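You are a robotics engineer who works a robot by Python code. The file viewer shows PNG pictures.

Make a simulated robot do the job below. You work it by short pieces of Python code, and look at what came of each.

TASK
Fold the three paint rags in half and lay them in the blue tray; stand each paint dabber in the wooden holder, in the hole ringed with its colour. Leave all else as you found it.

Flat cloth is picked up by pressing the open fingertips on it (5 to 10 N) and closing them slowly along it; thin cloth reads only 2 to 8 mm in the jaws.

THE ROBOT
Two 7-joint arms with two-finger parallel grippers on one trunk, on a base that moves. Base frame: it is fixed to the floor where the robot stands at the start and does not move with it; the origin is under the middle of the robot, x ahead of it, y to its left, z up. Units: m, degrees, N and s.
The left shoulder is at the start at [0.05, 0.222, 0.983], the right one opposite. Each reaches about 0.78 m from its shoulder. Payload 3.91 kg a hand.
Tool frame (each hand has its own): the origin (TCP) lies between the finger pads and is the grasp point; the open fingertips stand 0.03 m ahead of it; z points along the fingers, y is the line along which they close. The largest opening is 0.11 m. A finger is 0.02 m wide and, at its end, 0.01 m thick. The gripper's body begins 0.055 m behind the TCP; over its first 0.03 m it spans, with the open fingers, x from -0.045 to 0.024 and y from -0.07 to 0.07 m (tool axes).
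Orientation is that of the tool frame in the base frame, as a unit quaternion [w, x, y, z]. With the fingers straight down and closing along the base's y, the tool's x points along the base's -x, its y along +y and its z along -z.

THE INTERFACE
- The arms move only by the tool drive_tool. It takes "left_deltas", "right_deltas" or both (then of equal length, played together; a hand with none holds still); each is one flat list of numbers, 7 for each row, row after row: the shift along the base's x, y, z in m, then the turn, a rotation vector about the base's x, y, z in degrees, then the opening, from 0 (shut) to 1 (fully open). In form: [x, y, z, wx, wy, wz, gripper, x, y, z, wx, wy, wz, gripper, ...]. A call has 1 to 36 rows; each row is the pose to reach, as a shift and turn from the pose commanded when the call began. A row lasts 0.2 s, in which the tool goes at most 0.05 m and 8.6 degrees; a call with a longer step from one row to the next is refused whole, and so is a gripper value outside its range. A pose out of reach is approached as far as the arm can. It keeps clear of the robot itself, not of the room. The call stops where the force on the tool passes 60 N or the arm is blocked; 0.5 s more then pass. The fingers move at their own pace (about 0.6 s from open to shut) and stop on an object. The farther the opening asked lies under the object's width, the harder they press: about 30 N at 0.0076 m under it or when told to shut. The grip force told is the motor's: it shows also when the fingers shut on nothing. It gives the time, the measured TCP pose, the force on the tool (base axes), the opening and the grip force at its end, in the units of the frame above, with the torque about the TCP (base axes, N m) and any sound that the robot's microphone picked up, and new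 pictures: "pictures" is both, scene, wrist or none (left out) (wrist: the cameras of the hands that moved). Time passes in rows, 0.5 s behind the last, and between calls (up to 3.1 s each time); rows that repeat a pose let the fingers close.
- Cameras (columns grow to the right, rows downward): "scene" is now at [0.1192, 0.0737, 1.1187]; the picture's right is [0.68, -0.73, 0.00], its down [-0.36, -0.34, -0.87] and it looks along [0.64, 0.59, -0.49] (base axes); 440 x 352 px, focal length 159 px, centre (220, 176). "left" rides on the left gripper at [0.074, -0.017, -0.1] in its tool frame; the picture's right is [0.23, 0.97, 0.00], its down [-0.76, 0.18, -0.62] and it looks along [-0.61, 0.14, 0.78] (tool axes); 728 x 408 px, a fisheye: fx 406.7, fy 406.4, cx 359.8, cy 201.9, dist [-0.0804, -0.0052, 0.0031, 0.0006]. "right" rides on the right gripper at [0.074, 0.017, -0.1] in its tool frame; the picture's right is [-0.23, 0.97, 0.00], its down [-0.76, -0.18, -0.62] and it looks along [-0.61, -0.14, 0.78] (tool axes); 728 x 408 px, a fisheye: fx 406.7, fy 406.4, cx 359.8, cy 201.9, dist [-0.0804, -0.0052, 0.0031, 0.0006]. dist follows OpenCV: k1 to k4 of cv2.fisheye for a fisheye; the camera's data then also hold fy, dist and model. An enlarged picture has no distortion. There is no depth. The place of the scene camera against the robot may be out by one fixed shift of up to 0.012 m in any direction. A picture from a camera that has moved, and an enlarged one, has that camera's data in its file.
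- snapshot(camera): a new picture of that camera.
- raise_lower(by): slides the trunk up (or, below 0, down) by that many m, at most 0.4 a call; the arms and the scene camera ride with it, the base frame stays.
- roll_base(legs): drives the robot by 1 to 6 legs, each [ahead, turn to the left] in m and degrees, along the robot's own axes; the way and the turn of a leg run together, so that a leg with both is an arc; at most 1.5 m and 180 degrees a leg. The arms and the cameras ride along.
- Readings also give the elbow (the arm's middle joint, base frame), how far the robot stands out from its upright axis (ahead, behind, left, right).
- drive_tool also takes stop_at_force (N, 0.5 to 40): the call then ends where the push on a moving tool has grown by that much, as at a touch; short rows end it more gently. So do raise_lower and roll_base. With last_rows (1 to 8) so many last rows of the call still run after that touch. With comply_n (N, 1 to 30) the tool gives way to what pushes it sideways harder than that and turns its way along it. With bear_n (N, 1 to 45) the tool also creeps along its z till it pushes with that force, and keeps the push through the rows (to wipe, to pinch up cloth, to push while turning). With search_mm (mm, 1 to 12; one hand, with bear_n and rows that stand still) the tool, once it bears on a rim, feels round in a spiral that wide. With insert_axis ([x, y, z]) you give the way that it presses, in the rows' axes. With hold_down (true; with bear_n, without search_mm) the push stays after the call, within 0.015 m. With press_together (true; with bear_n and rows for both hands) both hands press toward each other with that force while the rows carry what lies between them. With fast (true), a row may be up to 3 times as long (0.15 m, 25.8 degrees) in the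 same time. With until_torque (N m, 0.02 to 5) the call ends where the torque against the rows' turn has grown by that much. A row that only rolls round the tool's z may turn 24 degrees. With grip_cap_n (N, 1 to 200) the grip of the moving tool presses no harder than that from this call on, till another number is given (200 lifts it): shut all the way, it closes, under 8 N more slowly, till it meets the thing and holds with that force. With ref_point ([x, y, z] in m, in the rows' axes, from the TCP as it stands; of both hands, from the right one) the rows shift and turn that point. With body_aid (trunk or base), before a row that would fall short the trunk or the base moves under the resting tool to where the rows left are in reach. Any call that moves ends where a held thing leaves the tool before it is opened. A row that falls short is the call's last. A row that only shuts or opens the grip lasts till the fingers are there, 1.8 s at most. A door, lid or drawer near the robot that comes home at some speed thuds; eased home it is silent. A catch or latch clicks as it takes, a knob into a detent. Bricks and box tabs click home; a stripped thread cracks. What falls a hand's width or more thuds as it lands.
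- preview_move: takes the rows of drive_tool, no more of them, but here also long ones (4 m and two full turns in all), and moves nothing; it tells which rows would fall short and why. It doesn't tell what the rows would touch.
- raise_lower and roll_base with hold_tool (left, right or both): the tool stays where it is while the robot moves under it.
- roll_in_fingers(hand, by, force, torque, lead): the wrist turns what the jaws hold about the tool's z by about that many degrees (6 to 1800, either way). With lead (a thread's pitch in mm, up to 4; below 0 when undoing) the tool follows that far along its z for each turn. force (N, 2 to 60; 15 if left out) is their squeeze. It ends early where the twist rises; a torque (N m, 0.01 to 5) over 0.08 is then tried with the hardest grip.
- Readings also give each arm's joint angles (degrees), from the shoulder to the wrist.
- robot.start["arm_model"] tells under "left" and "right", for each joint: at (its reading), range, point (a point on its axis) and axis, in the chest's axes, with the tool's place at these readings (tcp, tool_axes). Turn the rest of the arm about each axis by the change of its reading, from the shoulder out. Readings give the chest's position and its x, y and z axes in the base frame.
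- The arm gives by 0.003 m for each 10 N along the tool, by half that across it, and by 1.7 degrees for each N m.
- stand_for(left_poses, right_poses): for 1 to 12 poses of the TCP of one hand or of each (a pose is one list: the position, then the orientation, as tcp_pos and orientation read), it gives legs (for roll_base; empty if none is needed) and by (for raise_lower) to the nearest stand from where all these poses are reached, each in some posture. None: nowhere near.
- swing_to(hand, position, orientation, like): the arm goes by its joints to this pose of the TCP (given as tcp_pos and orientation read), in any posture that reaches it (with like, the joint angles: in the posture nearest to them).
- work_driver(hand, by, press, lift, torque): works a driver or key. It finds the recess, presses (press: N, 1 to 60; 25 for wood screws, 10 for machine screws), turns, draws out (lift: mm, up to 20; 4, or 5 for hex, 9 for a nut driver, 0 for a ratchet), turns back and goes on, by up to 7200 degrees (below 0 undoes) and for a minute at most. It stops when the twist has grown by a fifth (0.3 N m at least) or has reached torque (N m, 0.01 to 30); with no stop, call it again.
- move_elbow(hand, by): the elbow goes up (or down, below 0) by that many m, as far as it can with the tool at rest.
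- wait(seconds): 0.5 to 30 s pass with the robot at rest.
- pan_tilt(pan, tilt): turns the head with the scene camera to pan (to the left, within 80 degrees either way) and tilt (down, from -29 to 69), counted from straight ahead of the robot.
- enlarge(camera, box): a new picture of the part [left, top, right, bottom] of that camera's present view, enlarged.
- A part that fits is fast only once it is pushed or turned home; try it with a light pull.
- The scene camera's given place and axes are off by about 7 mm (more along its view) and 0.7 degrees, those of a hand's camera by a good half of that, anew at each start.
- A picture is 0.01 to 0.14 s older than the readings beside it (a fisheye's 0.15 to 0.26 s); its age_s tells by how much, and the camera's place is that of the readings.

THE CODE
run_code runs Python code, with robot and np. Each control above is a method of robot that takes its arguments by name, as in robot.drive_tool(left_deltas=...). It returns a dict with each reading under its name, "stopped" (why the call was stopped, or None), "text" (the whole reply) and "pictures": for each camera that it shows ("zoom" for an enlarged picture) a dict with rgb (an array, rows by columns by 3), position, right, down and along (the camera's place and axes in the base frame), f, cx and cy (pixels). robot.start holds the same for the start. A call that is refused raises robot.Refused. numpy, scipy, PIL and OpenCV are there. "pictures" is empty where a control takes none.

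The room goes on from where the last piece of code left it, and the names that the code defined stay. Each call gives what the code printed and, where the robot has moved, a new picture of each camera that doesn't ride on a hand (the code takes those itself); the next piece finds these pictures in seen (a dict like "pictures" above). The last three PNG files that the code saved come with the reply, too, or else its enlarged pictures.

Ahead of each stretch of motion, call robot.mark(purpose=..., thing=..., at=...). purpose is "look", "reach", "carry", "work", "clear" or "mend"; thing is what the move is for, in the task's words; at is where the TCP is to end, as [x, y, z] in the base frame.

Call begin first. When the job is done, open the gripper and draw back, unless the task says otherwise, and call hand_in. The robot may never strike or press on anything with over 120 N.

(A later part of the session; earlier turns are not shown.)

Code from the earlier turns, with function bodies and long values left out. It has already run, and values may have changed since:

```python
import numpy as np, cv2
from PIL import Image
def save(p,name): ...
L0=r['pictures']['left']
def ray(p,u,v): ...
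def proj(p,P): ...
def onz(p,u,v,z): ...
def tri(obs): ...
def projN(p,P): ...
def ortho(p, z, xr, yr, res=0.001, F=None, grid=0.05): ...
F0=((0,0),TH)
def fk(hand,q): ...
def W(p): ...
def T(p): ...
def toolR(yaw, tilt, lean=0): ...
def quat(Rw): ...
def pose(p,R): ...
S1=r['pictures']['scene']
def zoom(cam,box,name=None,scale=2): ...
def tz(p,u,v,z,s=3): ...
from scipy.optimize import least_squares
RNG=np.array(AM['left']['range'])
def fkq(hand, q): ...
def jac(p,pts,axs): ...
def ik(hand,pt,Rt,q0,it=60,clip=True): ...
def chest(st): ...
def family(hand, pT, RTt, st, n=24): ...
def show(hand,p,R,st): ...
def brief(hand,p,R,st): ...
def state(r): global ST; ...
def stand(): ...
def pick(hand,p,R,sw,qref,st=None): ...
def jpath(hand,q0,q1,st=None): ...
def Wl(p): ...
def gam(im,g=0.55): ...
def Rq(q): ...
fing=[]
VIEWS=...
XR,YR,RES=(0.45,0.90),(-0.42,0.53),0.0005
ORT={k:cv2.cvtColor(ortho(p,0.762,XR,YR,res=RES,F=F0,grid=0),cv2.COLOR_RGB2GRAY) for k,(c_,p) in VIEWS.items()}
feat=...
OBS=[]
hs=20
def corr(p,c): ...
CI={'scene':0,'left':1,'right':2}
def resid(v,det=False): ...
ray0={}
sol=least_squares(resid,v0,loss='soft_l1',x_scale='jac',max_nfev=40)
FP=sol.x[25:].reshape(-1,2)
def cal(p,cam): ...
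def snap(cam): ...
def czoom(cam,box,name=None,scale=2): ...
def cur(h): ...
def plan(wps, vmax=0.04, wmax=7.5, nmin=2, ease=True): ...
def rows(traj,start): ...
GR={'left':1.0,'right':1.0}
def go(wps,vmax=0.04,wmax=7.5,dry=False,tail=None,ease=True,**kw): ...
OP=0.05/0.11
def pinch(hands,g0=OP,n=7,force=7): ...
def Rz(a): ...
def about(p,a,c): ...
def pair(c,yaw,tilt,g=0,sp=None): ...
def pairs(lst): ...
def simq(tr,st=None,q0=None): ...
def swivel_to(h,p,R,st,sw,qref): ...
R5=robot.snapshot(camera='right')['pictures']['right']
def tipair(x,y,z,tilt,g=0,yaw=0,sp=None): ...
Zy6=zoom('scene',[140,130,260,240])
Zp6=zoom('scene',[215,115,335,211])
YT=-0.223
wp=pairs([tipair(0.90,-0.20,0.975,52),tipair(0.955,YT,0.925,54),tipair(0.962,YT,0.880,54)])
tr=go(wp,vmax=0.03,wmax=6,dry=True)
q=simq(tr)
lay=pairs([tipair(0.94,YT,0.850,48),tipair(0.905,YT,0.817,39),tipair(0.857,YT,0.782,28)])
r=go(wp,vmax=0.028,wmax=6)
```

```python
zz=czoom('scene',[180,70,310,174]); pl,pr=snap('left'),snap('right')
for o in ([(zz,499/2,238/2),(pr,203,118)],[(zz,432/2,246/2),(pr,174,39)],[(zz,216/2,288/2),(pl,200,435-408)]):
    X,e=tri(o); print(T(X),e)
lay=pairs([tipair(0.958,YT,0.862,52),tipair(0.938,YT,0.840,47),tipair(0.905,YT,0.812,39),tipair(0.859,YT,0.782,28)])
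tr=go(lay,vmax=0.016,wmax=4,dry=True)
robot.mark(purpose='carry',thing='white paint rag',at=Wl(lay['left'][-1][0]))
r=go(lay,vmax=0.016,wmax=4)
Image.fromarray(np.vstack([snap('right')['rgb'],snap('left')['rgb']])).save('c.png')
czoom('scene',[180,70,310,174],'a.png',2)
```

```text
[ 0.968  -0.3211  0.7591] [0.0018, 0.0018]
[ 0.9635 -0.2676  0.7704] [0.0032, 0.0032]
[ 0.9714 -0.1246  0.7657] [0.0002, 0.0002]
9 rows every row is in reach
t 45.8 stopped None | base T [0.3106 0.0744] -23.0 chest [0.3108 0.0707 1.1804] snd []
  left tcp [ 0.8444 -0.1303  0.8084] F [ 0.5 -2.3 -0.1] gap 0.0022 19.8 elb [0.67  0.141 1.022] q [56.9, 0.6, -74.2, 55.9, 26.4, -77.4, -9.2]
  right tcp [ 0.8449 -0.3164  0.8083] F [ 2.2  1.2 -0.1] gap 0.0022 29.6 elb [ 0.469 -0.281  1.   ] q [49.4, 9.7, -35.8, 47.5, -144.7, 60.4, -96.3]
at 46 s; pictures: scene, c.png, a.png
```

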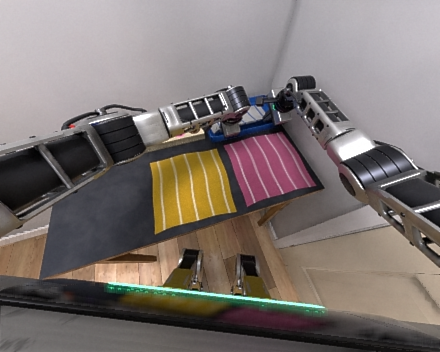

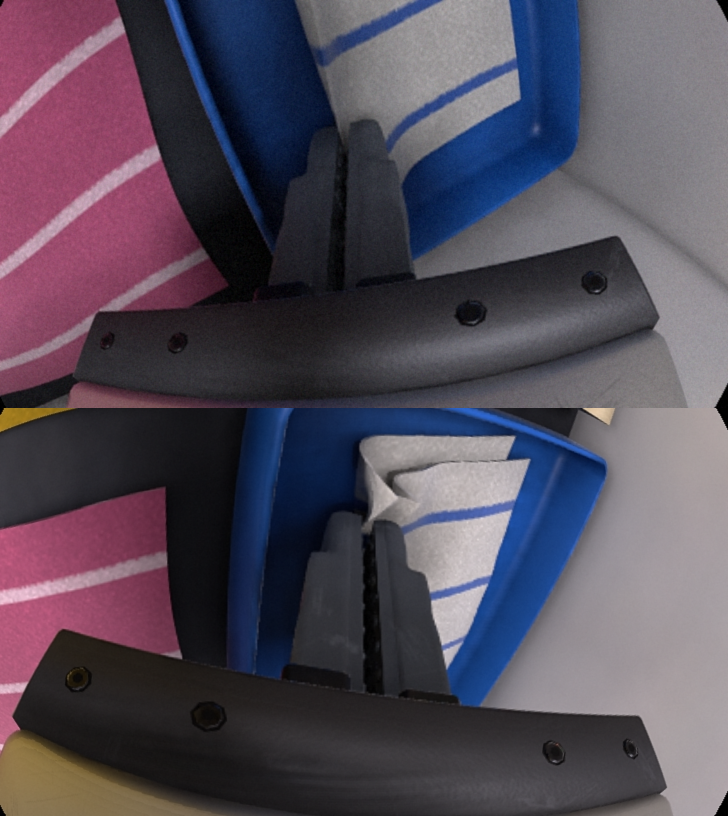

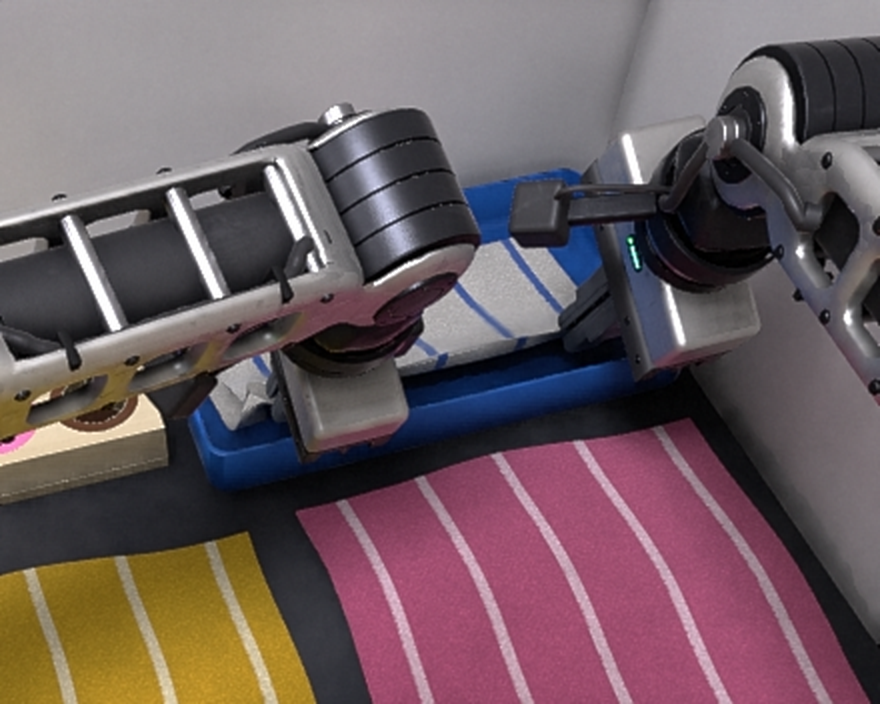

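```python
def release(yaw=0):
    wp={}
    for h in('left','right'):
        p,R,_=cur(h); wp[h]=[(p,R,0.17),(p,R,0.17)]
    return wp
G1=0.018/0.11
def rel_rows(tr0,ex):
    return tr0
p={h:cur(h) for h in('left','right')}
up=pairs([tipair(0.850,YT,0.81,28,G1),tipair(0.825,YT+0.035,0.865,24,0.3)])
tr=plan({h:[(p[h][0],p[h][1],G1)]+up[h] for h in up},0.025,5)
for h in tr: tr[h]=[(p[h][0],p[h][1],G1)]+tr[h]
q=simq(tr)
def run(tr,**kw):
    r=robot.drive_tool(**{h+'_deltas':rows(tr[h],cur(h)) for h in tr},**kw); state(r)
    for h in tr: GR[h]=tr[h][-1][2]
    return r
robot.mark(purpose='clear',thing='white paint rag',at=Wl(up['left'][-1][0]))
r=run(tr)
Image.fromarray(np.vstack([snap('right')['rgb'],snap('left')['rgb']])).save('c.png')
czoom('scene',[180,70,310,174],'a.png',2)
```

```text
left end q [ 59.  11. -69.  82.  34. -96.  -7.] E [0.696 0.189 1.035] Emin [0.67  0.141 1.022] margin 19 err 0.0000
right end q [  48.   14.  -36.   72. -146.   83.  -84.] E [ 0.455 -0.3    0.999] Emin [ 0.455 -0.3    0.998] margin 18 err 0.0000
t 47.6 stopped None | base T [0.3106 0.0744] -23.0 chest [0.3108 0.0708 1.1807] snd []
  left tcp [ 0.8124 -0.0937  0.8927] F [ 1.2 -1.4 -0.5] gap 0.0312 0.0 elb [0.698 0.192 1.038] q [59.7, 11.6, -69.6, 82.0, 34.4, -95.3, -6.9]
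  right tcp [ 0.8127 -0.2811  0.8928] F [ 0.3 -1.7  1.6] gap 0.0312 0.0 elb [ 0.455 -0.303  1.001] q [48.8, 14.8, -37.4, 72.3, -145.0, 82.3, -83.0]
at 48 s; pictures: scene, c.png, a.png
```

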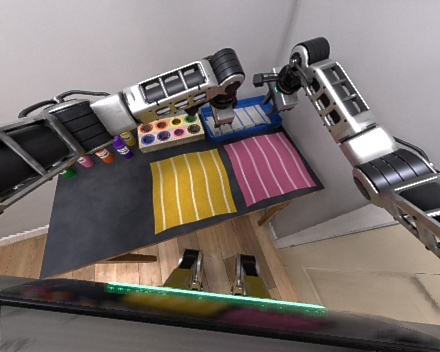

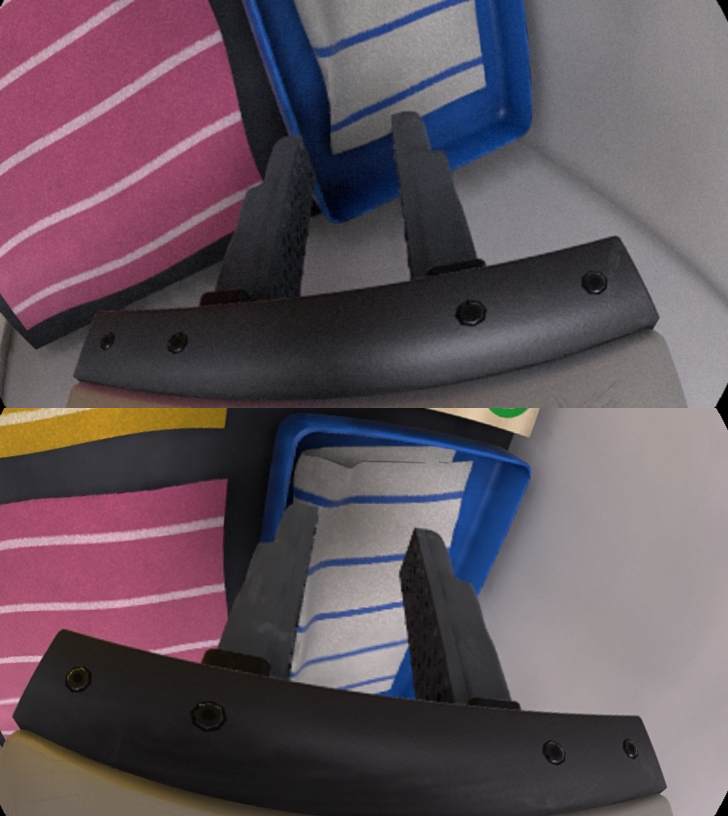

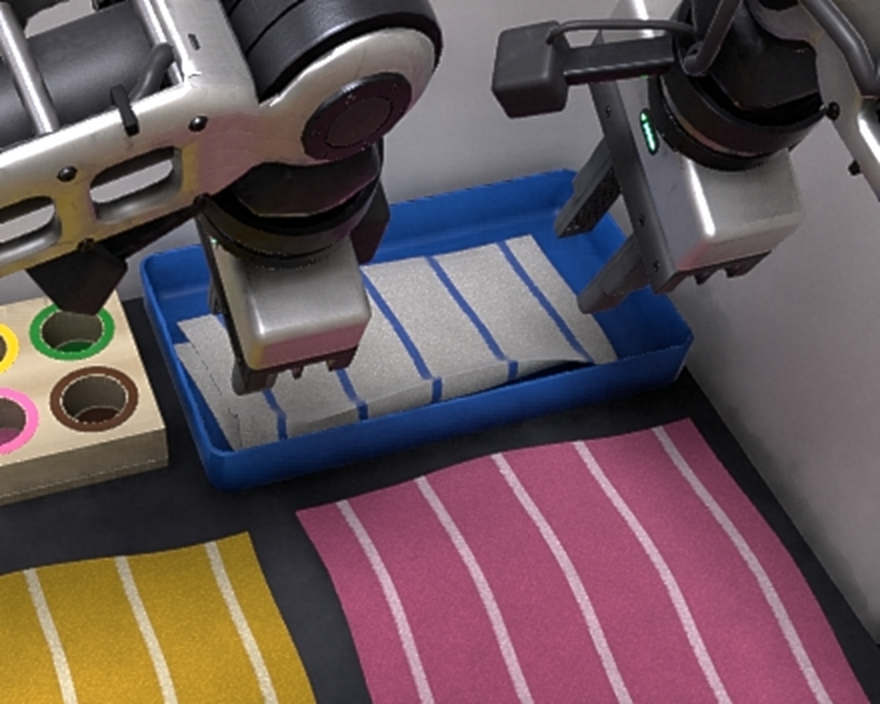

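```python
Image.fromarray(np.hstack([ortho(cal(Zy6,'scene'),0.761,(0.5,0.85),(-0.12,0.22),res=0.0005,F=F0),ortho(cal(Zp6,'scene'),0.761,(0.5,0.85),(-0.42,-0.08),res=0.0005,F=F0)])).save('a.png')
cY=[0.670,0.044]
wp=pairs([pair([0.775,-0.08,0.885],-1,17,0.4),pair([0.70,0.02,0.85],-2.5,5,OP),pair([cY[0]+0.002,cY[1]-0.001,0.815],-3,0,OP),pair([cY[0],cY[1],0.7935],-3,0,OP)])
tr=go(wp,vmax=0.035,wmax=6,dry=True); q=simq(tr)
```

```text
10 rows every row is in reach
left end q [ 31.  53. -64. 120.  50. -86.  -9.] E [0.632 0.42  1.018] Emin [0.632 0.213 1.018] margin 16 err 0.0000
right end q [  31.   -0.  -55.   86. -155.  104.  -53.] E [ 0.425 -0.2    0.931] Emin [ 0.425 -0.296  0.931] margin 7 err 0.0000
at 48 s; pictures: scene, a.png
```

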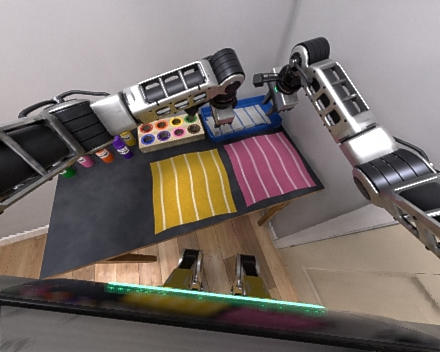

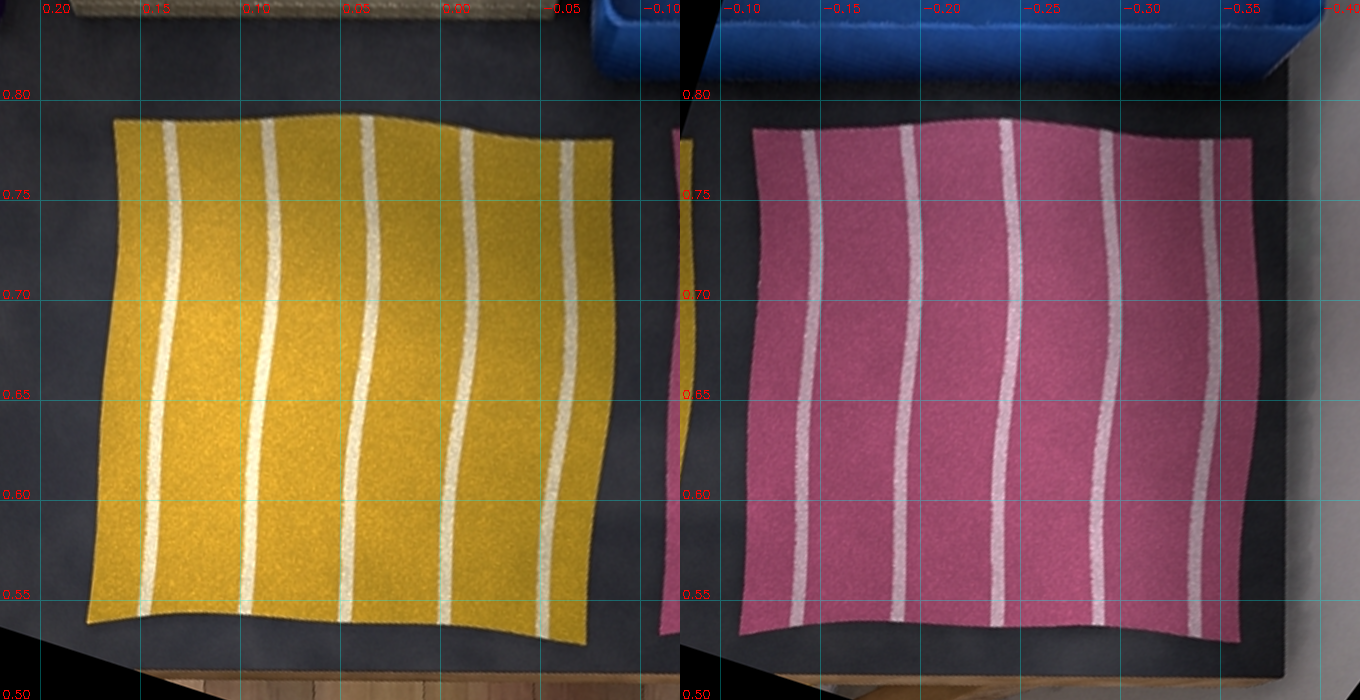

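```python
L7=robot.snapshot(camera='left')['pictures']['left']; R7=robot.snapshot(camera='right')['pictures']['right']
print('pink FL by left cam',T(onz(cal(L7,'left'),227,479-408,0.761)),FP[28],' yellow FR',T(onz(cal(L7,'left'),226,427-408,0.761)),FP[21])
print('pink stripe far by right cam',T(onz(cal(R7,'right'),241,113,0.761)),FP[33])
for k,v in {'Zy6':('scene',Zy6),'Zp6':('scene',Zp6),'L7':('left',L7),'R7':('right',R7),'R5':('right',R5)}.items():
    VIEWS[k]=v; im=cv2.cvtColor(ortho(v[1],0.762,XR,YR,res=RES,F=F0,grid=0),cv2.COLOR_RGB2GRAY); ORT[k]=im
    for fi,(ref,x,y) in enumerate(feat):
        if fi<14: continue
        tp=ORT[ref][y-hs:y+hs+1,x-hs:x+hs+1]; sr=48; x0,y0=max(x-hs-sr,0),max(y-hs-sr,0); win=im[y0:y+hs+sr+1,x0:x+hs+sr+1]
        m=cv2.matchTemplate(win,tp,cv2.TM_CCOEFF_NORMED); _,mx,_,loc=cv2.minMaxLoc(m); pat=win[loc[1]:loc[1]+2*hs+1,loc[0]:loc[0]+2*hs+1]
        if mx>0.955 and pat.min()>3 and 0<loc[0]<m.shape[1]-1 and 0<loc[1]<m.shape[0]-1:
            P=W([XR[1]-(y0+loc[1]+hs)*RES,YR[1]-(x0+loc[0]+hs)*RES,0.762]); OBS.append((fi,k,*proj(v[1],P)))
rr=None
for fi,k,u,v in OBS:
    p=VIEWS[k][1]; o,d=ray(p,u,v); ray0[(fi,k)]=(o,np.array([p['right'],p['down'],p['along']])@d)
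def corr2(p,cam,C,sh):
    q=corr(p,C[CI[cam]])
    if cam=='scene': q['position']=q['position']+sh
    return q
def resid(v):
    C=v[:18].reshape(3,6); z=v[18]; sh=v[19:22]; g=v[22:25]; P=v[25:].reshape(-1,2); out=[]
    cv={k:corr2(p,c_,C,sh) for k,(c_,p) in VIEWS.items()}
    for fi,k,u,vv in OBS:
        o,d=ray0[(fi,k)]; p=cv[k]; B=np.array([p['right'],p['down'],p['along']]).T
        X=B.T@(W([P[fi,0],P[fi,1],z])-p['position']); out+=list(np.cross(X/np.linalg.norm(X),d)/0.0015)
    for hand,p,u,vv,p0,Rt,sx,sy in fing:
        q=corr(p,C[CI[hand]]); o,d=ray(q,u,vv); X=p0+Rt@np.array([sx*g[0],sy*g[1],g[2]])-o
        out+=list(np.cross(X/np.linalg.norm(X),d)/0.002)
    out+=list((C[0]/[.006,.006,.012,.7,.7,.7]))+list((C[1]/[.003,.003,.007,.4,.4,.4]))+list((C[2]/[.003,.003,.007,.4,.4,.4]))+list(sh/0.008)+list((g-[.01,.055,.03])/[.0005,.0007,.001])
    return np.array(out)
sol=least_squares(resid,sol.x,loss='cauchy',x_scale='jac',max_nfev=40)
CAL=sol.x[:18].reshape(3,6); SH=sol.x[19:22]; print(CAL,'sh',SH,'z',sol.x[18],'g',sol.x[22:25]); rr=resid(sol.x)
for k in VIEWS:
    e=[np.linalg.norm(rr[3*i:3*i+3]) for i,o in enumerate(OBS) if o[1]==k]
    if e: print(k,len(e),np.round(np.median(e),2),np.round(max(e),2))
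FP=sol.x[25:].reshape(-1,2); print(FP[14:])
def cal(p,cam): return corr2(p,cam,CAL,SH)
```

```text
pink FL by left cam [ 0.7935 -0.1147  0.761 ] [ 0.7951 -0.117 ]  yellow FR [ 0.7896 -0.0836  0.761 ] [ 0.7894 -0.0861]
pink stripe far by right cam [ 0.7936 -0.29    0.761 ] [ 0.7895 -0.3436]
[[ 0.0016  0.0045  0.0139  0.0237  0.0686 -0.2249]
 [-0.      0.0019  0.0126 -0.03   -0.1131  0.1013]
 [ 0.0039 -0.0021  0.002  -0.0516 -0.085   0.3081]] sh [ 0.0081 -0.0071 -0.0021] z 0.7615252774779174 g [0.0097 0.0548 0.0279]
Zw 15 0.21 0.53
Z1 12 0.41 0.9
Z2 19 0.35 0.85
L0 17 0.32 0.83
R0 11 0.82 1.76
R2 20 0.41 0.77
L2 7 0.42 0.68
L3 5 0.46 38.74
R3 7 0.42 28.98
Zyp 25 0.17 0.53
Zy6 21 0.21 0.52
Zp6 9 0.35 0.52
L7 4 0.64 1.04
R7 2 0.24 0.29
R5 6 0.41 0.56
[[ 0.7986  0.1637]
 [ 0.7979  0.1361]
 [ 0.5472  0.1764]
 [ 0.7987  0.0871]
 [ 0.801   0.0375]
 [ 0.7935 -0.0125]
 [ 0.7883 -0.0627]
 [ 0.7885 -0.0844]
 [ 0.5517  0.1477]
 [ 0.5518  0.0973]
 [ 0.5481  0.0475]
 [ 0.5472 -0.0015]
 [ 0.5407 -0.0509]
 [ 0.5373 -0.0723]
 [ 0.7942 -0.115 ]
 [ 0.7931 -0.1418]
 [ 0.7958 -0.1909]
 [ 0.7991 -0.2408]
 [ 0.7929 -0.2902]
 [ 0.7888 -0.3412]
 [ 0.7889 -0.3635]
 [ 0.5417 -0.109 ]
 [ 0.5467 -0.1379]
 [ 0.5489 -0.1884]]
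at 48 s; pictures: none, as the robot has not moved
```

```python
def pinch(hands,g0=OP,n=6,force=8):
    rw=[]
    for g in [g0]*3+list(np.linspace(g0,0,n+1)[1:])+[0,0,0]: rw+=[0,0,0,0,0,0,float(g)]
    r=robot.drive_tool(**{h+'_deltas':rw for h in hands},bear_n=force); state(r)
    for h in hands: GR[h]=0
    return r
robot.mark(purpose='reach',thing='yellow paint rag',at=Wl(wp['left'][-1][0]))
r=go(wp,vmax=0.035,wmax=6)
pl,pr=snap('left'),snap('right')
Image.fromarray(np.hstack([ortho(p,0.761,(0.5,0.85),(-0.12,0.22),res=0.0005,F=F0) for p in (pl,pr)])).save('b.png')
if not r['stopped']:
    robot.mark(purpose='work',thing='yellow paint rag',at=Wl(wp['left'][-1][0]))
    r=pinch(['left','right'])
Image.fromarray(np.vstack([snap('right')['rgb'],snap('left')['rgb']])).save('c.png')
czoom('scene',[130,70,310,214+30],'a.png',2)
```

```text
t 50.1 stopped None | base T [0.3106 0.0744] -23.0 chest [0.3106 0.0708 1.1811] snd []
  left tcp [0.6753 0.1366 0.7932] F [-0.5 -0.2  0.6] gap 0.0493 0.2 elb [0.632 0.42  1.018] q [30.9, 52.5, -64.2, 120.1, 49.7, -85.7, -8.5]
  right tcp [ 0.6654 -0.0487  0.7936] F [-2.4 -0.3  2.2] gap 0.0493 0.1 elb [ 0.458 -0.251  0.973] q [44.4, 6.5, -72.2, 86.1, -135.8, 95.0, -39.9]
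t 53.5 stopped None | base T [0.3107 0.0744] -23.0 chest [0.31   0.0708 1.1811] snd []
  left tcp [0.6755 0.1356 0.7914] F [ 0.8  1.5 10.4] gap 0.0022 30.1 elb [0.632 0.419 1.016] q [30.7, 52.2, -64.3, 119.8, 49.0, -85.5, -8.5]
  right tcp [ 0.6653 -0.0483  0.7917] F [-1.6  0.1  6.4] gap 0.0022 30.0 elb [ 0.459 -0.25   0.972] q [44.4, 6.4, -72.4, 85.7, -135.7, 94.6, -40.2]
at 54 s; pictures: scene, b.png, c.png, a.png
```

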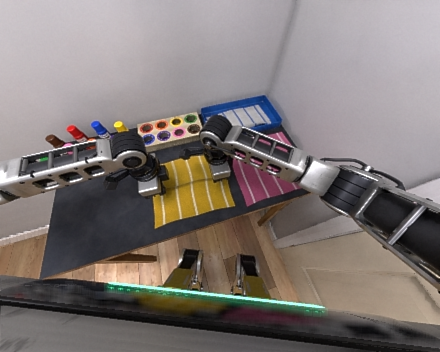

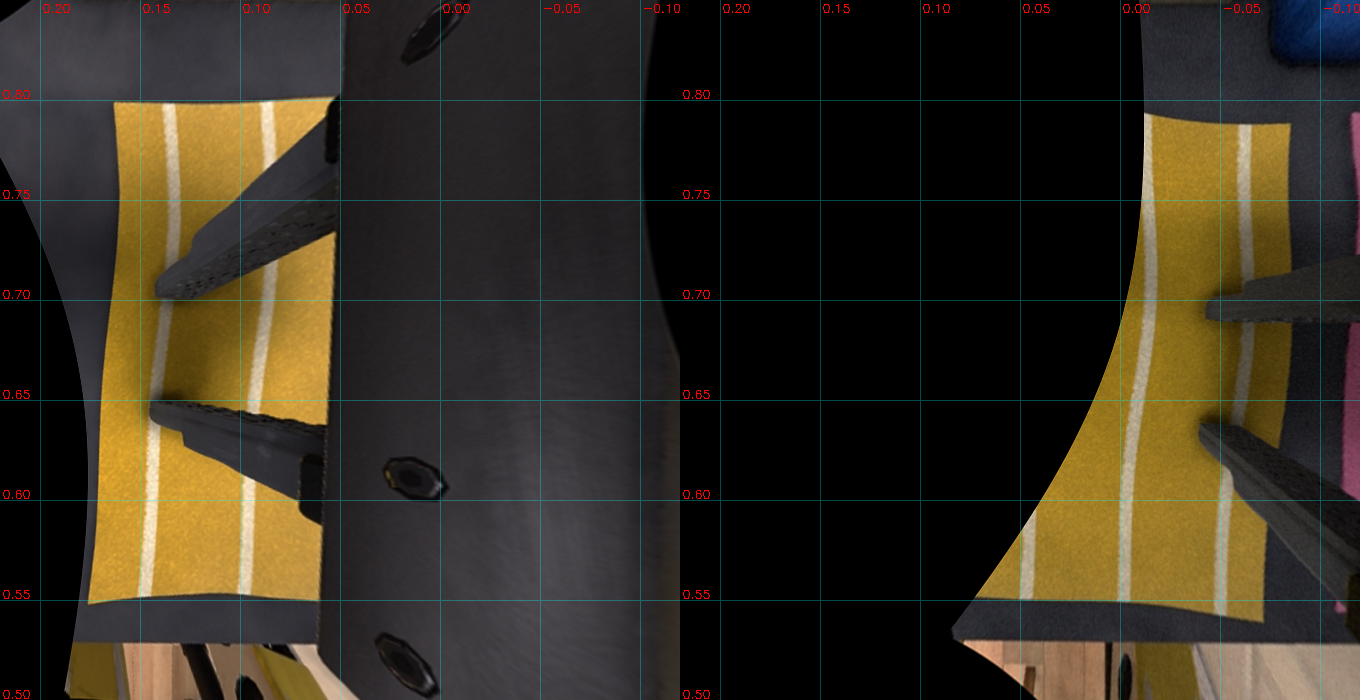

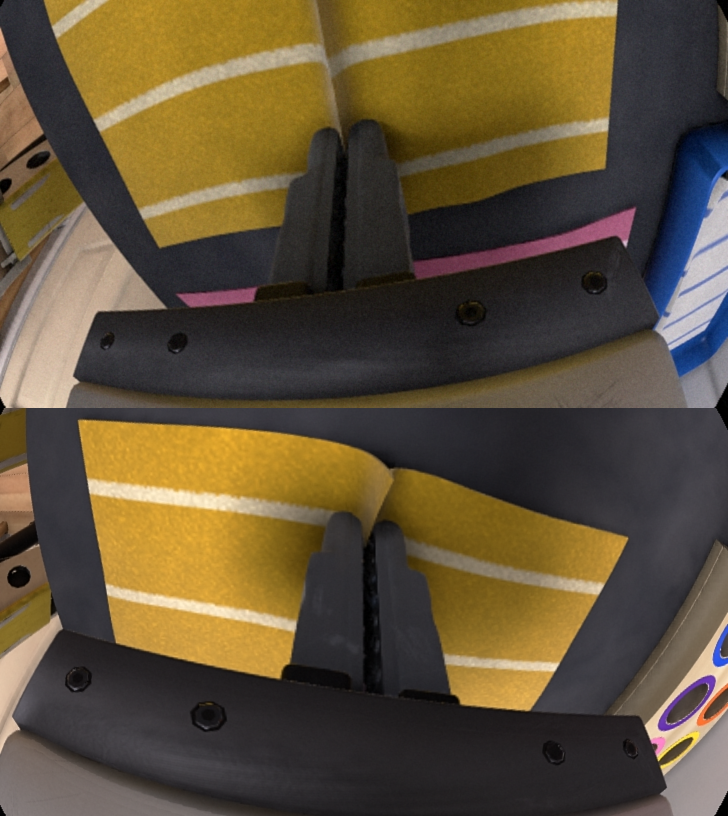

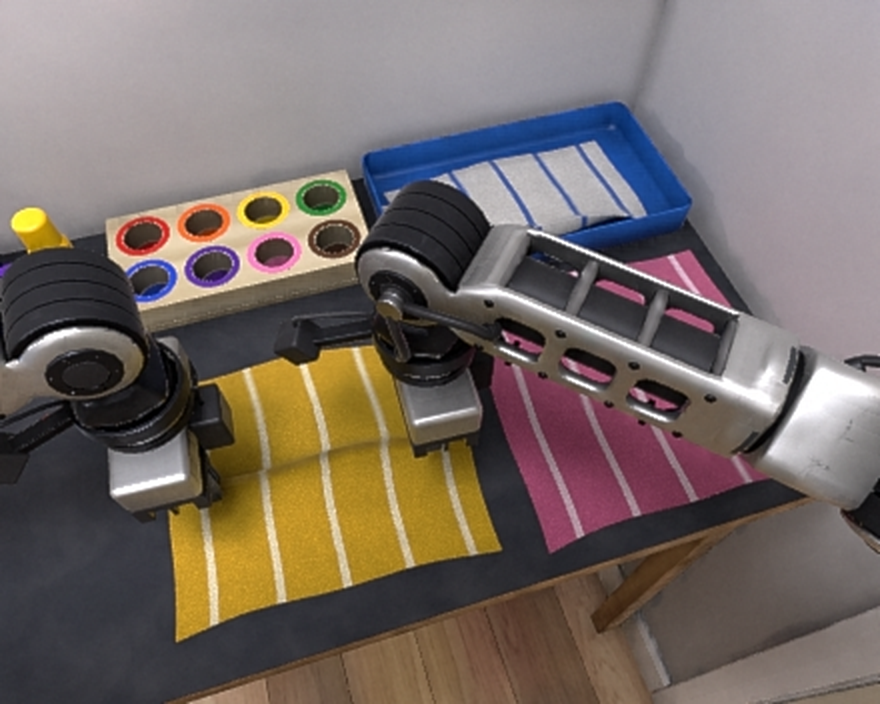

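```python
def simq(tr,st=None,q0=None,verbose=False):
    c,Rc=chest(st or stand()); out={}
    for h in tr:
        q=np.array((q0 or {}).get(h,ST[h+'_joint angles']),float); Es=[];mg=[];er=[]
        for p,R,g in tr[h]:
            q,e=ik(h,Rc.T@(p-c),Rc.T@R,q); Es.append(c+Rc@fkq(h,q)[2][3]); mg.append(np.minimum(q-RNG[:,0],RNG[:,1]-q).min()); er.append(e)
            if verbose and h==verbose: print('    ',p.round(3),q.round(0),Es[-1].round(3))
        Es=np.array(Es); print(h,'end q',q.round(0),'E',Es[-1].round(3),'Emin',Es.min(0).round(3),'margin %.0f'%min(mg),'err %.4f'%max(er)); out[h]=q
    return out
wp=pairs([pair([0.671,0.044,0.83],-3,2),tipair(0.70,0.04,0.875,18,0,-3),tipair(0.78,0.01,0.925,36,0,-2),tipair(0.90,-0.09,0.945,48),tipair(0.945,-0.19,0.935,52),tipair(0.957,YT,0.91,54),tipair(0.960,YT,0.882,54)])
tr=go(wp,vmax=0.03,wmax=6,dry=True); q=simq(tr,verbose='right')
q=simq(plan({h:[wp[h][-1]]+lay[h]+up[h] for h in lay},0.018,5),None,q,verbose='right')
```

```text
19 rows every row is in reach
left end q [ 62.   1. -75.  54.   5. -73.  -6.] E [0.683 0.139 1.048] Emin [0.634 0.139 1.023] margin 5 err 0.0000
     [ 0.666 -0.049  0.81 ] [  45.    7.  -72.   89. -135.   97.  -39.] [ 0.461 -0.254  0.977]
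     [ 0.667 -0.049  0.84 ] [  47.    8.  -71.   95. -136.  100.  -36.] [ 0.464 -0.261  0.983]
     [ 0.673 -0.05   0.871] [  49.    9.  -70.  101. -138.  100.  -34.] [ 0.466 -0.27   0.991]
     [ 0.683 -0.052  0.898] [  51.   10.  -69.  105. -141.  100.  -32.] [ 0.47  -0.275  0.998]
     [ 0.699 -0.056  0.918] [  52.   11.  -69.  107. -144.   99.  -33.] [ 0.473 -0.281  1.006]
     [ 0.725 -0.066  0.936] [  54.   12.  -68.  106. -147.   95.  -34.] [ 0.476 -0.288  1.015]
     [ 0.753 -0.079  0.948] [  56.   13.  -68.  104. -150.   89.  -37.] [ 0.477 -0.295  1.021]
     [ 0.778 -0.094  0.953] [  57.   13.  -67.  100. -151.   84.  -39.] [ 0.478 -0.299  1.026]
     [ 0.804 -0.111  0.958] [  58.   14.  -66.   96. -150.   79.  -43.] [ 0.48  -0.302  1.032]
     [ 0.829 -0.131  0.961] [  59.   14.  -65.   91. -150.   73.  -46.] [ 0.481 -0.305  1.038]
     [ 0.853 -0.153  0.964] [  60.   15.  -64.   85. -149.   67.  -50.] [ 0.483 -0.308  1.043]
     [ 0.873 -0.176  0.965] [  61.   15.  -63.   80. -148.   62.  -54.] [ 0.483 -0.311  1.047]
     [ 0.888 -0.201  0.965] [  62.   16.  -62.   75. -146.   57.  -58.] [ 0.483 -0.315  1.051]
     [ 0.901 -0.23   0.962] [  62.   16.  -61.   70. -143.   52.  -63.] [ 0.483 -0.318  1.055]
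     [ 0.913 -0.259  0.958] [  63.   17.  -61.   64. -139.   47.  -68.] [ 0.483 -0.32   1.06 ]
     [ 0.923 -0.286  0.952] [  64.   16.  -60.   57. -134.   42.  -75.] [ 0.486 -0.32   1.063]
     [ 0.931 -0.314  0.934] [  64.   15.  -60.   48. -128.   36.  -84.] [ 0.49  -0.314  1.063]
     [ 0.935 -0.316  0.913] [  63.   13.  -60.   43. -126.   32.  -88.] [ 0.495 -0.304  1.058]
     [ 0.936 -0.316  0.9  ] [  63.   11.  -60.   39. -124.   30.  -91.] [ 0.497 -0.297  1.055]
right end q [  63.   11.  -60.   39. -124.   30.  -91.] E [ 0.497 -0.297  1.055] Emin [ 0.461 -0.32   0.977] margin 13 err 0.0000
left end q [ 56.   9. -63.  81.  29. -98. -11.] E [0.685 0.186 1.021] Emin [0.662 0.134 1.013] margin 17 err 0.0000
     [ 0.935 -0.316  0.888] [  63.   10.  -60.   36. -122.   29.  -94.] [ 0.501 -0.291  1.055]
     [ 0.93  -0.316  0.872] [  63.    9.  -60.   34. -121.   30.  -95.] [ 0.503 -0.286  1.053]
     [ 0.915 -0.316  0.86 ] [  61.   11.  -61.   38. -123.   34.  -92.] [ 0.495 -0.295  1.048]
     [ 0.902 -0.316  0.847] [  61.   13.  -62.   40. -124.   37.  -90.] [ 0.49  -0.3    1.045]
     [ 0.887 -0.316  0.836] [  60.   14.  -63.   42. -124.   41.  -88.] [ 0.484 -0.305  1.042]
     [ 0.871 -0.316  0.824] [  59.   15.  -64.   45. -124.   45.  -87.] [ 0.479 -0.31   1.039]
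     [ 0.854 -0.316  0.812] [  58.   17.  -65.   47. -124.   49.  -86.] [ 0.474 -0.314  1.036]
     [ 0.843 -0.316  0.81 ] [  59.   17.  -65.   48. -124.   52.  -85.] [ 0.472 -0.317  1.037]
     [ 0.838 -0.316  0.829] [  59.   20.  -65.   54. -124.   55.  -82.] [ 0.464 -0.33   1.041]
     [ 0.832 -0.315  0.846] [  60.   22.  -65.   59. -124.   59.  -80.] [ 0.459 -0.339  1.047]
     [ 0.826 -0.309  0.862] [  61.   24.  -65.   63. -124.   62.  -78.] [ 0.456 -0.345  1.052]
     [ 0.82  -0.298  0.876] [  62.   24.  -65.   67. -125.   66.  -75.] [ 0.455 -0.349  1.056]
     [ 0.815 -0.287  0.887] [  62.   25.  -65.   70. -125.   69.  -72.] [ 0.455 -0.351  1.059]
     [ 0.813 -0.281  0.892] [  62.   25.  -65.   72. -125.   70.  -71.] [ 0.456 -0.351  1.06 ]
right end q [  62.   25.  -65.   72. -125.   70.  -71.] E [ 0.456 -0.351  1.06 ] Emin [ 0.455 -0.351  1.036] margin 32 err 0.0000
at 54 s; pictures: scene
```

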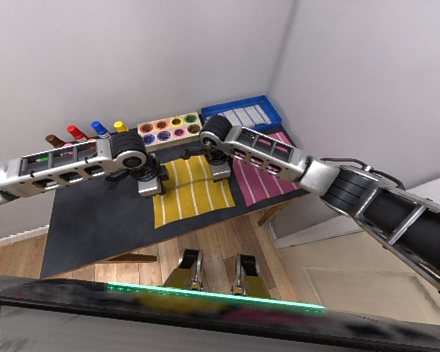

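```python
zw=czoom('scene',[245,195,345,275],'a.png',3)
Image.fromarray(np.hstack([ortho(p,0.0,(0.1,0.7),(-0.6,-0.2),res=0.001,F=F0) for p in (zw,cal(S1,'scene'),cal(L0,'left'))])).save('b.png')
```

```text
at 54 s; pictures: a.png, b.png
```

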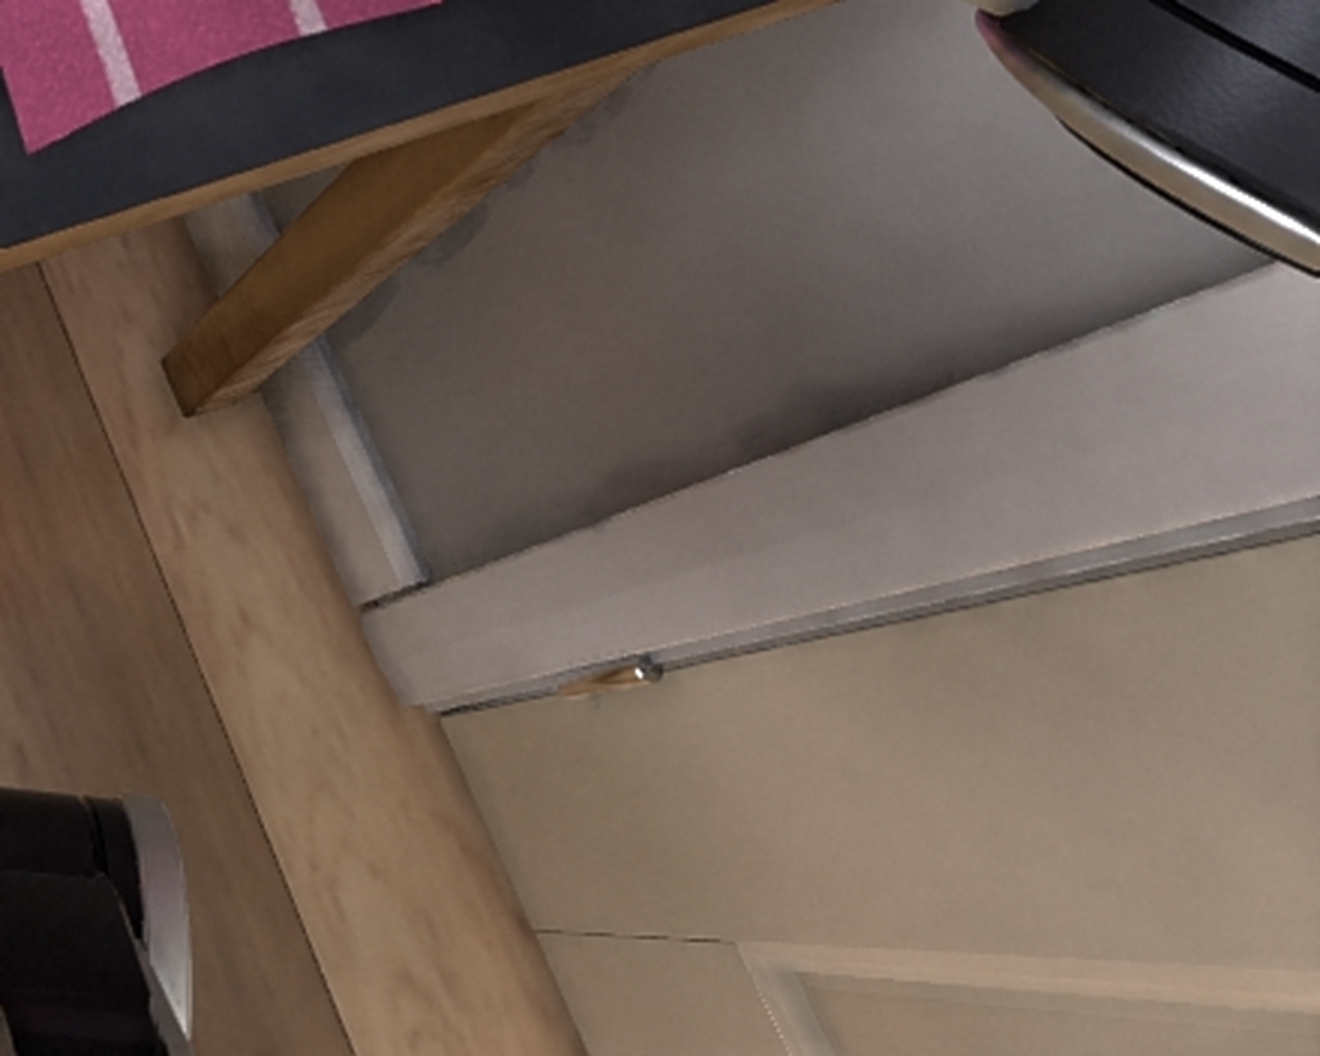

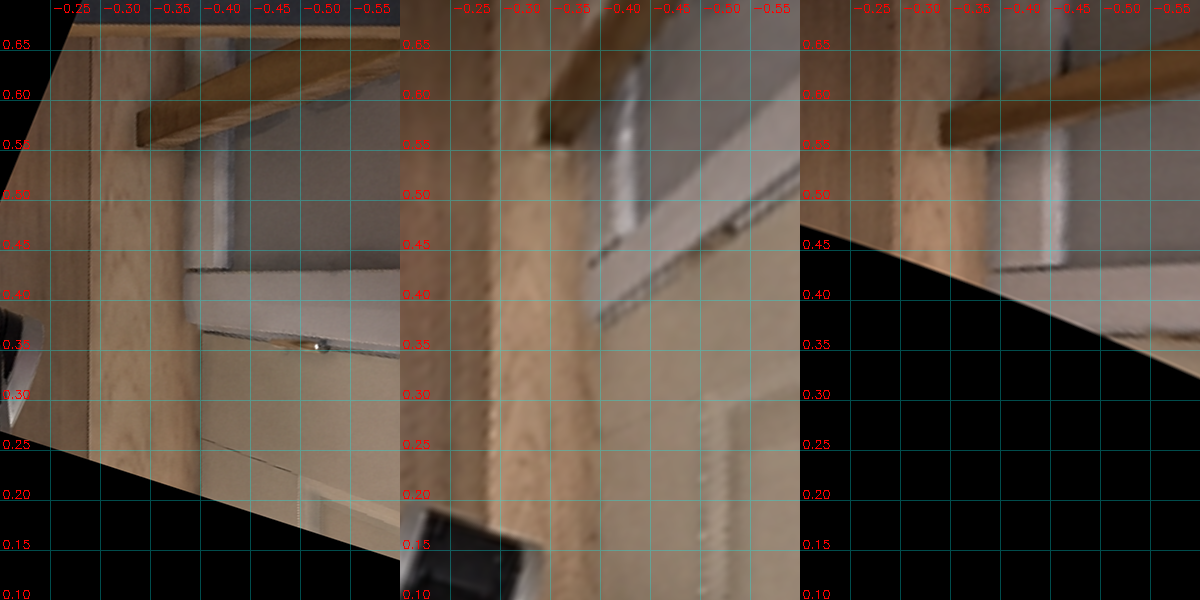

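```python
def worst(tr,h='right'):
    c,Rc=chest(stand()); S=c+Rc@np.array([.05,-.2222,0]); o=[]
    for p,R,g in tr[h]:
        Wr=p-0.19*R[:,2]; d=np.linalg.norm(Wr-S); u=(Wr-S)/d; a=(.29827**2-.2887**2+d*d)/(2*d); rad=np.sqrt(max(.29827**2-a*a,0))
        o.append((round(d,3),round((S+a*u)[1]-rad*np.sqrt(1-u[1]**2),3)))
    return [(float(a),float(b)) for a,b in o]
wp=pairs([pair([0.671,0.044,0.83],-3,2),tipair(0.705,0.044,0.875,18,0,-3),tipair(0.79,0.035,0.925,32,0,-2),tipair(0.92,-0.04,0.942,40),tipair(0.955,-0.14,0.94,46),tipair(0.959,-0.215,0.925,52),tipair(0.960,YT,0.882,54)])
tr=go(wp,vmax=0.03,wmax=6,dry=True); q=simq(tr); print(worst(tr))
lay=pairs([tipair(0.957,YT,0.864,52),tipair(0.938,YT,0.843,47),tipair(0.905,YT,0.816,38),tipair(0.861,YT,0.788,23)])
up=pairs([tipair(0.857,YT+0.003,0.815,20,G1),tipair(0.852,YT+0.07,0.845,14,0.3),tipair(0.80,YT+0.15,0.85,6,0.4)])
tr2=plan({h:[wp[h][-1]]+lay[h]+up[h] for h in lay},0.018,5); q=simq(tr2,None,q,verbose='right'); print(worst(tr2))
```

```text
21 rows every row is in reach
left end q [ 62.   1. -74.  54.   5. -73.  -6.] E [0.683 0.139 1.047] Emin [0.634 0.139 1.023] margin 6 err 0.0000
right end q [  62.   11.  -56.   39. -127.   31.  -93.] E [ 0.497 -0.294  1.051] Emin [ 0.461 -0.305  0.977] margin 15 err 0.0000
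[(0.446, -0.285), (0.428, -0.294), (0.408, -0.302), (0.395, -0.306), (0.391, -0.308), (0.4, -0.306), (0.413, -0.303), (0.429, -0.299), (0.45, -0.294), (0.472, -0.289), (0.493, -0.285), (0.509, -0.283), (0.519, -0.285), (0.528, -0.29), (0.536, -0.296), (0.541, -0.305), (0.544, -0.316), (0.55, -0.324), (0.554, -0.326), (0.561, -0.319), (0.565, -0.312)]
left end q [  47.   27.  -52.   96.   47. -103.  -18.] E [0.682 0.285 1.005] Emin [0.665 0.135 1.005] margin 12 err 0.0000
     [ 0.935 -0.316  0.889] [  62.   10.  -56.   37. -125.   30.  -95.] [ 0.5   -0.289  1.05 ]
     [ 0.929 -0.316  0.875] [  61.    9.  -56.   35. -125.   32.  -95.] [ 0.501 -0.286  1.049]
     [ 0.916 -0.316  0.863] [  60.   11.  -57.   38. -126.   35.  -93.] [ 0.494 -0.293  1.044]
     [ 0.903 -0.316  0.852] [  60.   12.  -58.   40. -127.   39.  -91.] [ 0.49  -0.297  1.042]
     [ 0.89  -0.316  0.842] [  59.   13.  -59.   42. -127.   43.  -90.] [ 0.486 -0.3    1.04 ]
     [ 0.876 -0.316  0.833] [  59.   13.  -59.   43. -126.   48.  -89.] [ 0.485 -0.302  1.04 ]
     [ 0.862 -0.316  0.823] [  59.   14.  -60.   43. -126.   52.  -89.] [ 0.484 -0.304  1.04 ]
     [ 0.852 -0.316  0.817] [  60.   13.  -61.   41. -125.   56.  -90.] [ 0.487 -0.301  1.043]
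     [ 0.848 -0.316  0.821] [  62.   12.  -61.   40. -124.   60.  -90.] [ 0.493 -0.298  1.049]
     [ 0.847 -0.313  0.841] [  63.   13.  -61.   42. -124.   64.  -89.] [ 0.495 -0.303  1.057]
     [ 0.846 -0.307  0.852] [  64.   12.  -61.   43. -124.   67.  -87.] [ 0.498 -0.302  1.062]
     [ 0.846 -0.293  0.86 ] [  65.   12.  -62.   45. -124.   70.  -85.] [ 0.501 -0.3    1.065]
     [ 0.846 -0.274  0.868] [  66.   11.  -63.   47. -125.   73.  -82.] [ 0.505 -0.295  1.067]
     [ 0.845 -0.256  0.872] [  66.    9.  -63.   47. -125.   75.  -80.] [ 0.51  -0.288  1.069]
     [ 0.844 -0.24   0.875] [  66.    7.  -64.   48. -125.   77.  -78.] [ 0.514 -0.281  1.071]
     [ 0.84  -0.225  0.876] [  66.    6.  -64.   49. -125.   79.  -76.] [ 0.516 -0.276  1.07 ]
     [ 0.833 -0.211  0.878] [  66.    6.  -65.   51. -125.   81.  -74.] [ 0.517 -0.275  1.068]
     [ 0.823 -0.197  0.879] [  66.    6.  -65.   55. -125.   84.  -71.] [ 0.515 -0.275  1.065]
     [ 0.812 -0.183  0.88 ] [  65.    7.  -65.   58. -125.   86.  -68.] [ 0.513 -0.275  1.062]
     [ 0.802 -0.172  0.88 ] [  64.    7.  -66.   61. -125.   88.  -66.] [ 0.511 -0.276  1.058]
     [ 0.797 -0.166  0.88 ] [  64.    7.  -66.   63. -125.   89.  -64.] [ 0.51  -0.276  1.057]
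right end q [  64.    7.  -66.   63. -125.   89.  -64.] E [ 0.51  -0.276  1.057] Emin [ 0.484 -0.304  1.04 ] margin 26 err 0.0000
[(0.568, -0.306), (0.57, -0.303), (0.566, -0.31), (0.564, -0.315), (0.561, -0.319), (0.56, -0.32), (0.559, -0.321), (0.562, -0.317), (0.565, -0.313), (0.561, -0.318), (0.559, -0.317), (0.556, -0.315), (0.554, -0.31), (0.552, -0.303), (0.552, -0.296), (0.55, -0.292), (0.545, -0.291), (0.539, -0.291), (0.531, -0.293), (0.524, -0.294), (0.521, -0.295)]
at 54 s; pictures: scene
```

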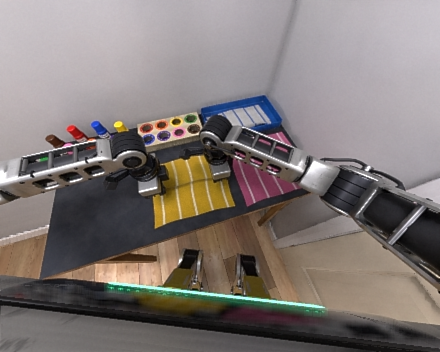

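```python
robot.mark(purpose='carry',thing='yellow paint rag',at=Wl(wp['left'][-1][0]))
r=go(wp,vmax=0.028,wmax=6)
Image.fromarray(np.vstack([snap('right')['rgb'],snap('left')['rgb']])).save('c.png')
czoom('scene',[180,70,310,174],'a.png',2)
```

```text
t 58.6 stopped None | base T [0.3106 0.0744] -23.0 chest [0.3106 0.0706 1.1802] snd []
  left tcp [ 0.9357 -0.1309  0.8981] F [ 0.2 -3.5  1.8] gap 0.0022 30.1 elb [0.683 0.138 1.045] q [62.0, 1.0, -73.6, 53.6, 5.0, -73.5, -6.2]
  right tcp [ 0.9358 -0.3169  0.8965] F [ 0.2  0.  -0.4] gap 0.0022 29.3 elb [ 0.499 -0.3    1.059] q [64.0, 12.0, -64.0, 38.9, -121.0, 28.4, -90.3]
at 59 s; pictures: scene, c.png, a.png
```

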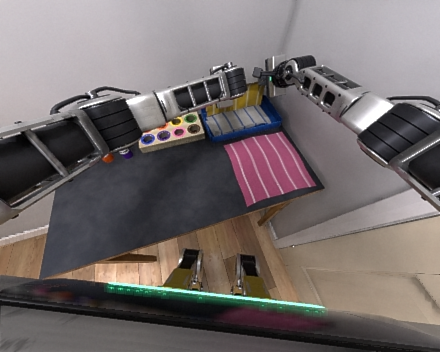

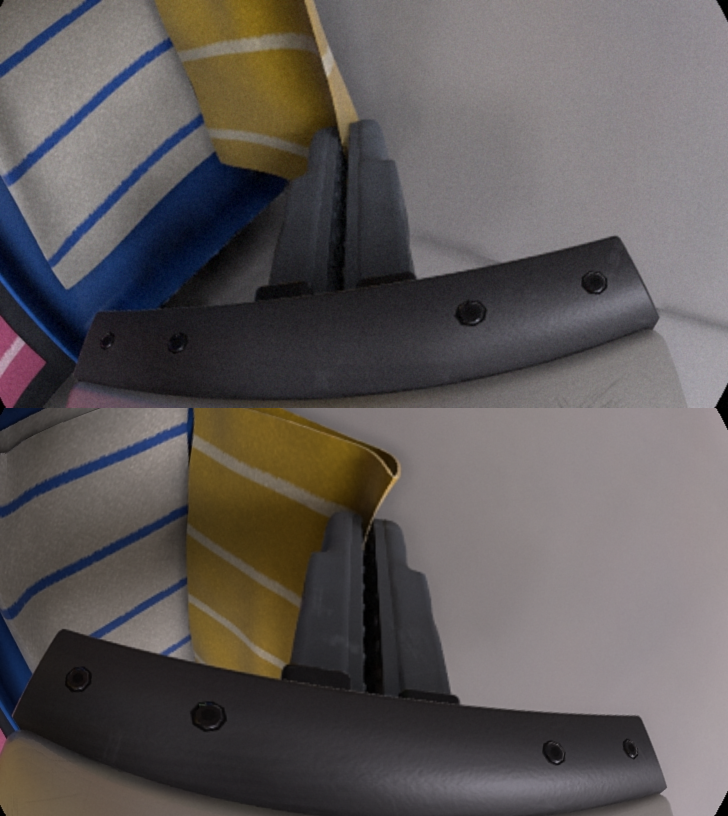

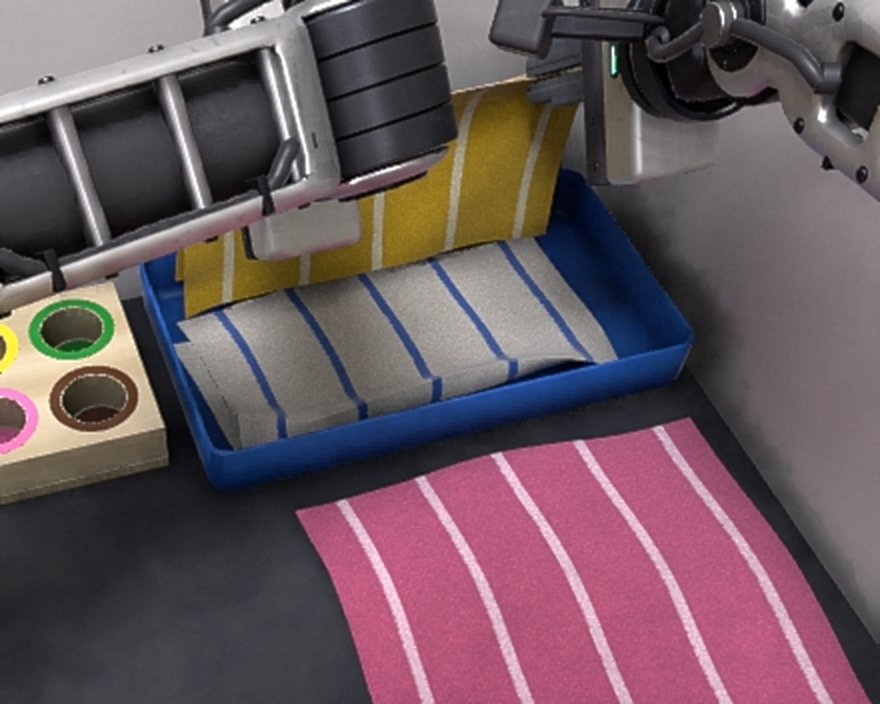

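```python
tr=go(lay,vmax=0.016,wmax=4,dry=True)
robot.mark(purpose='carry',thing='yellow paint rag',at=Wl(lay['left'][-1][0]))
r=go(lay,vmax=0.016,wmax=4)
Image.fromarray(np.vstack([snap('right')['rgb'],snap('left')['rgb']])).save('c.png')
czoom('scene',[180,70,310,174],'a.png',2)
```

```text
10 rows every row is in reach
t 64.7 stopped None | base T [0.3106 0.0744] -23.0 chest [0.3106 0.0708 1.1804] snd []
  left tcp [ 0.8488 -0.1287  0.8131] F [ 0.  -2.6 -0.7] gap 0.0022 30.0 elb [0.665 0.137 1.02 ] q [55.8, -0.8, -65.9, 52.8, 26.8, -79.2, -16.8]
  right tcp [ 0.8496 -0.3147  0.816 ] F [0.  0.9 1.2] gap 0.0022 29.7 elb [ 0.492 -0.306  1.055] q [63.4, 13.8, -70.0, 40.9, -118.0, 55.3, -87.3]
at 65 s; pictures: scene, c.png, a.png
```

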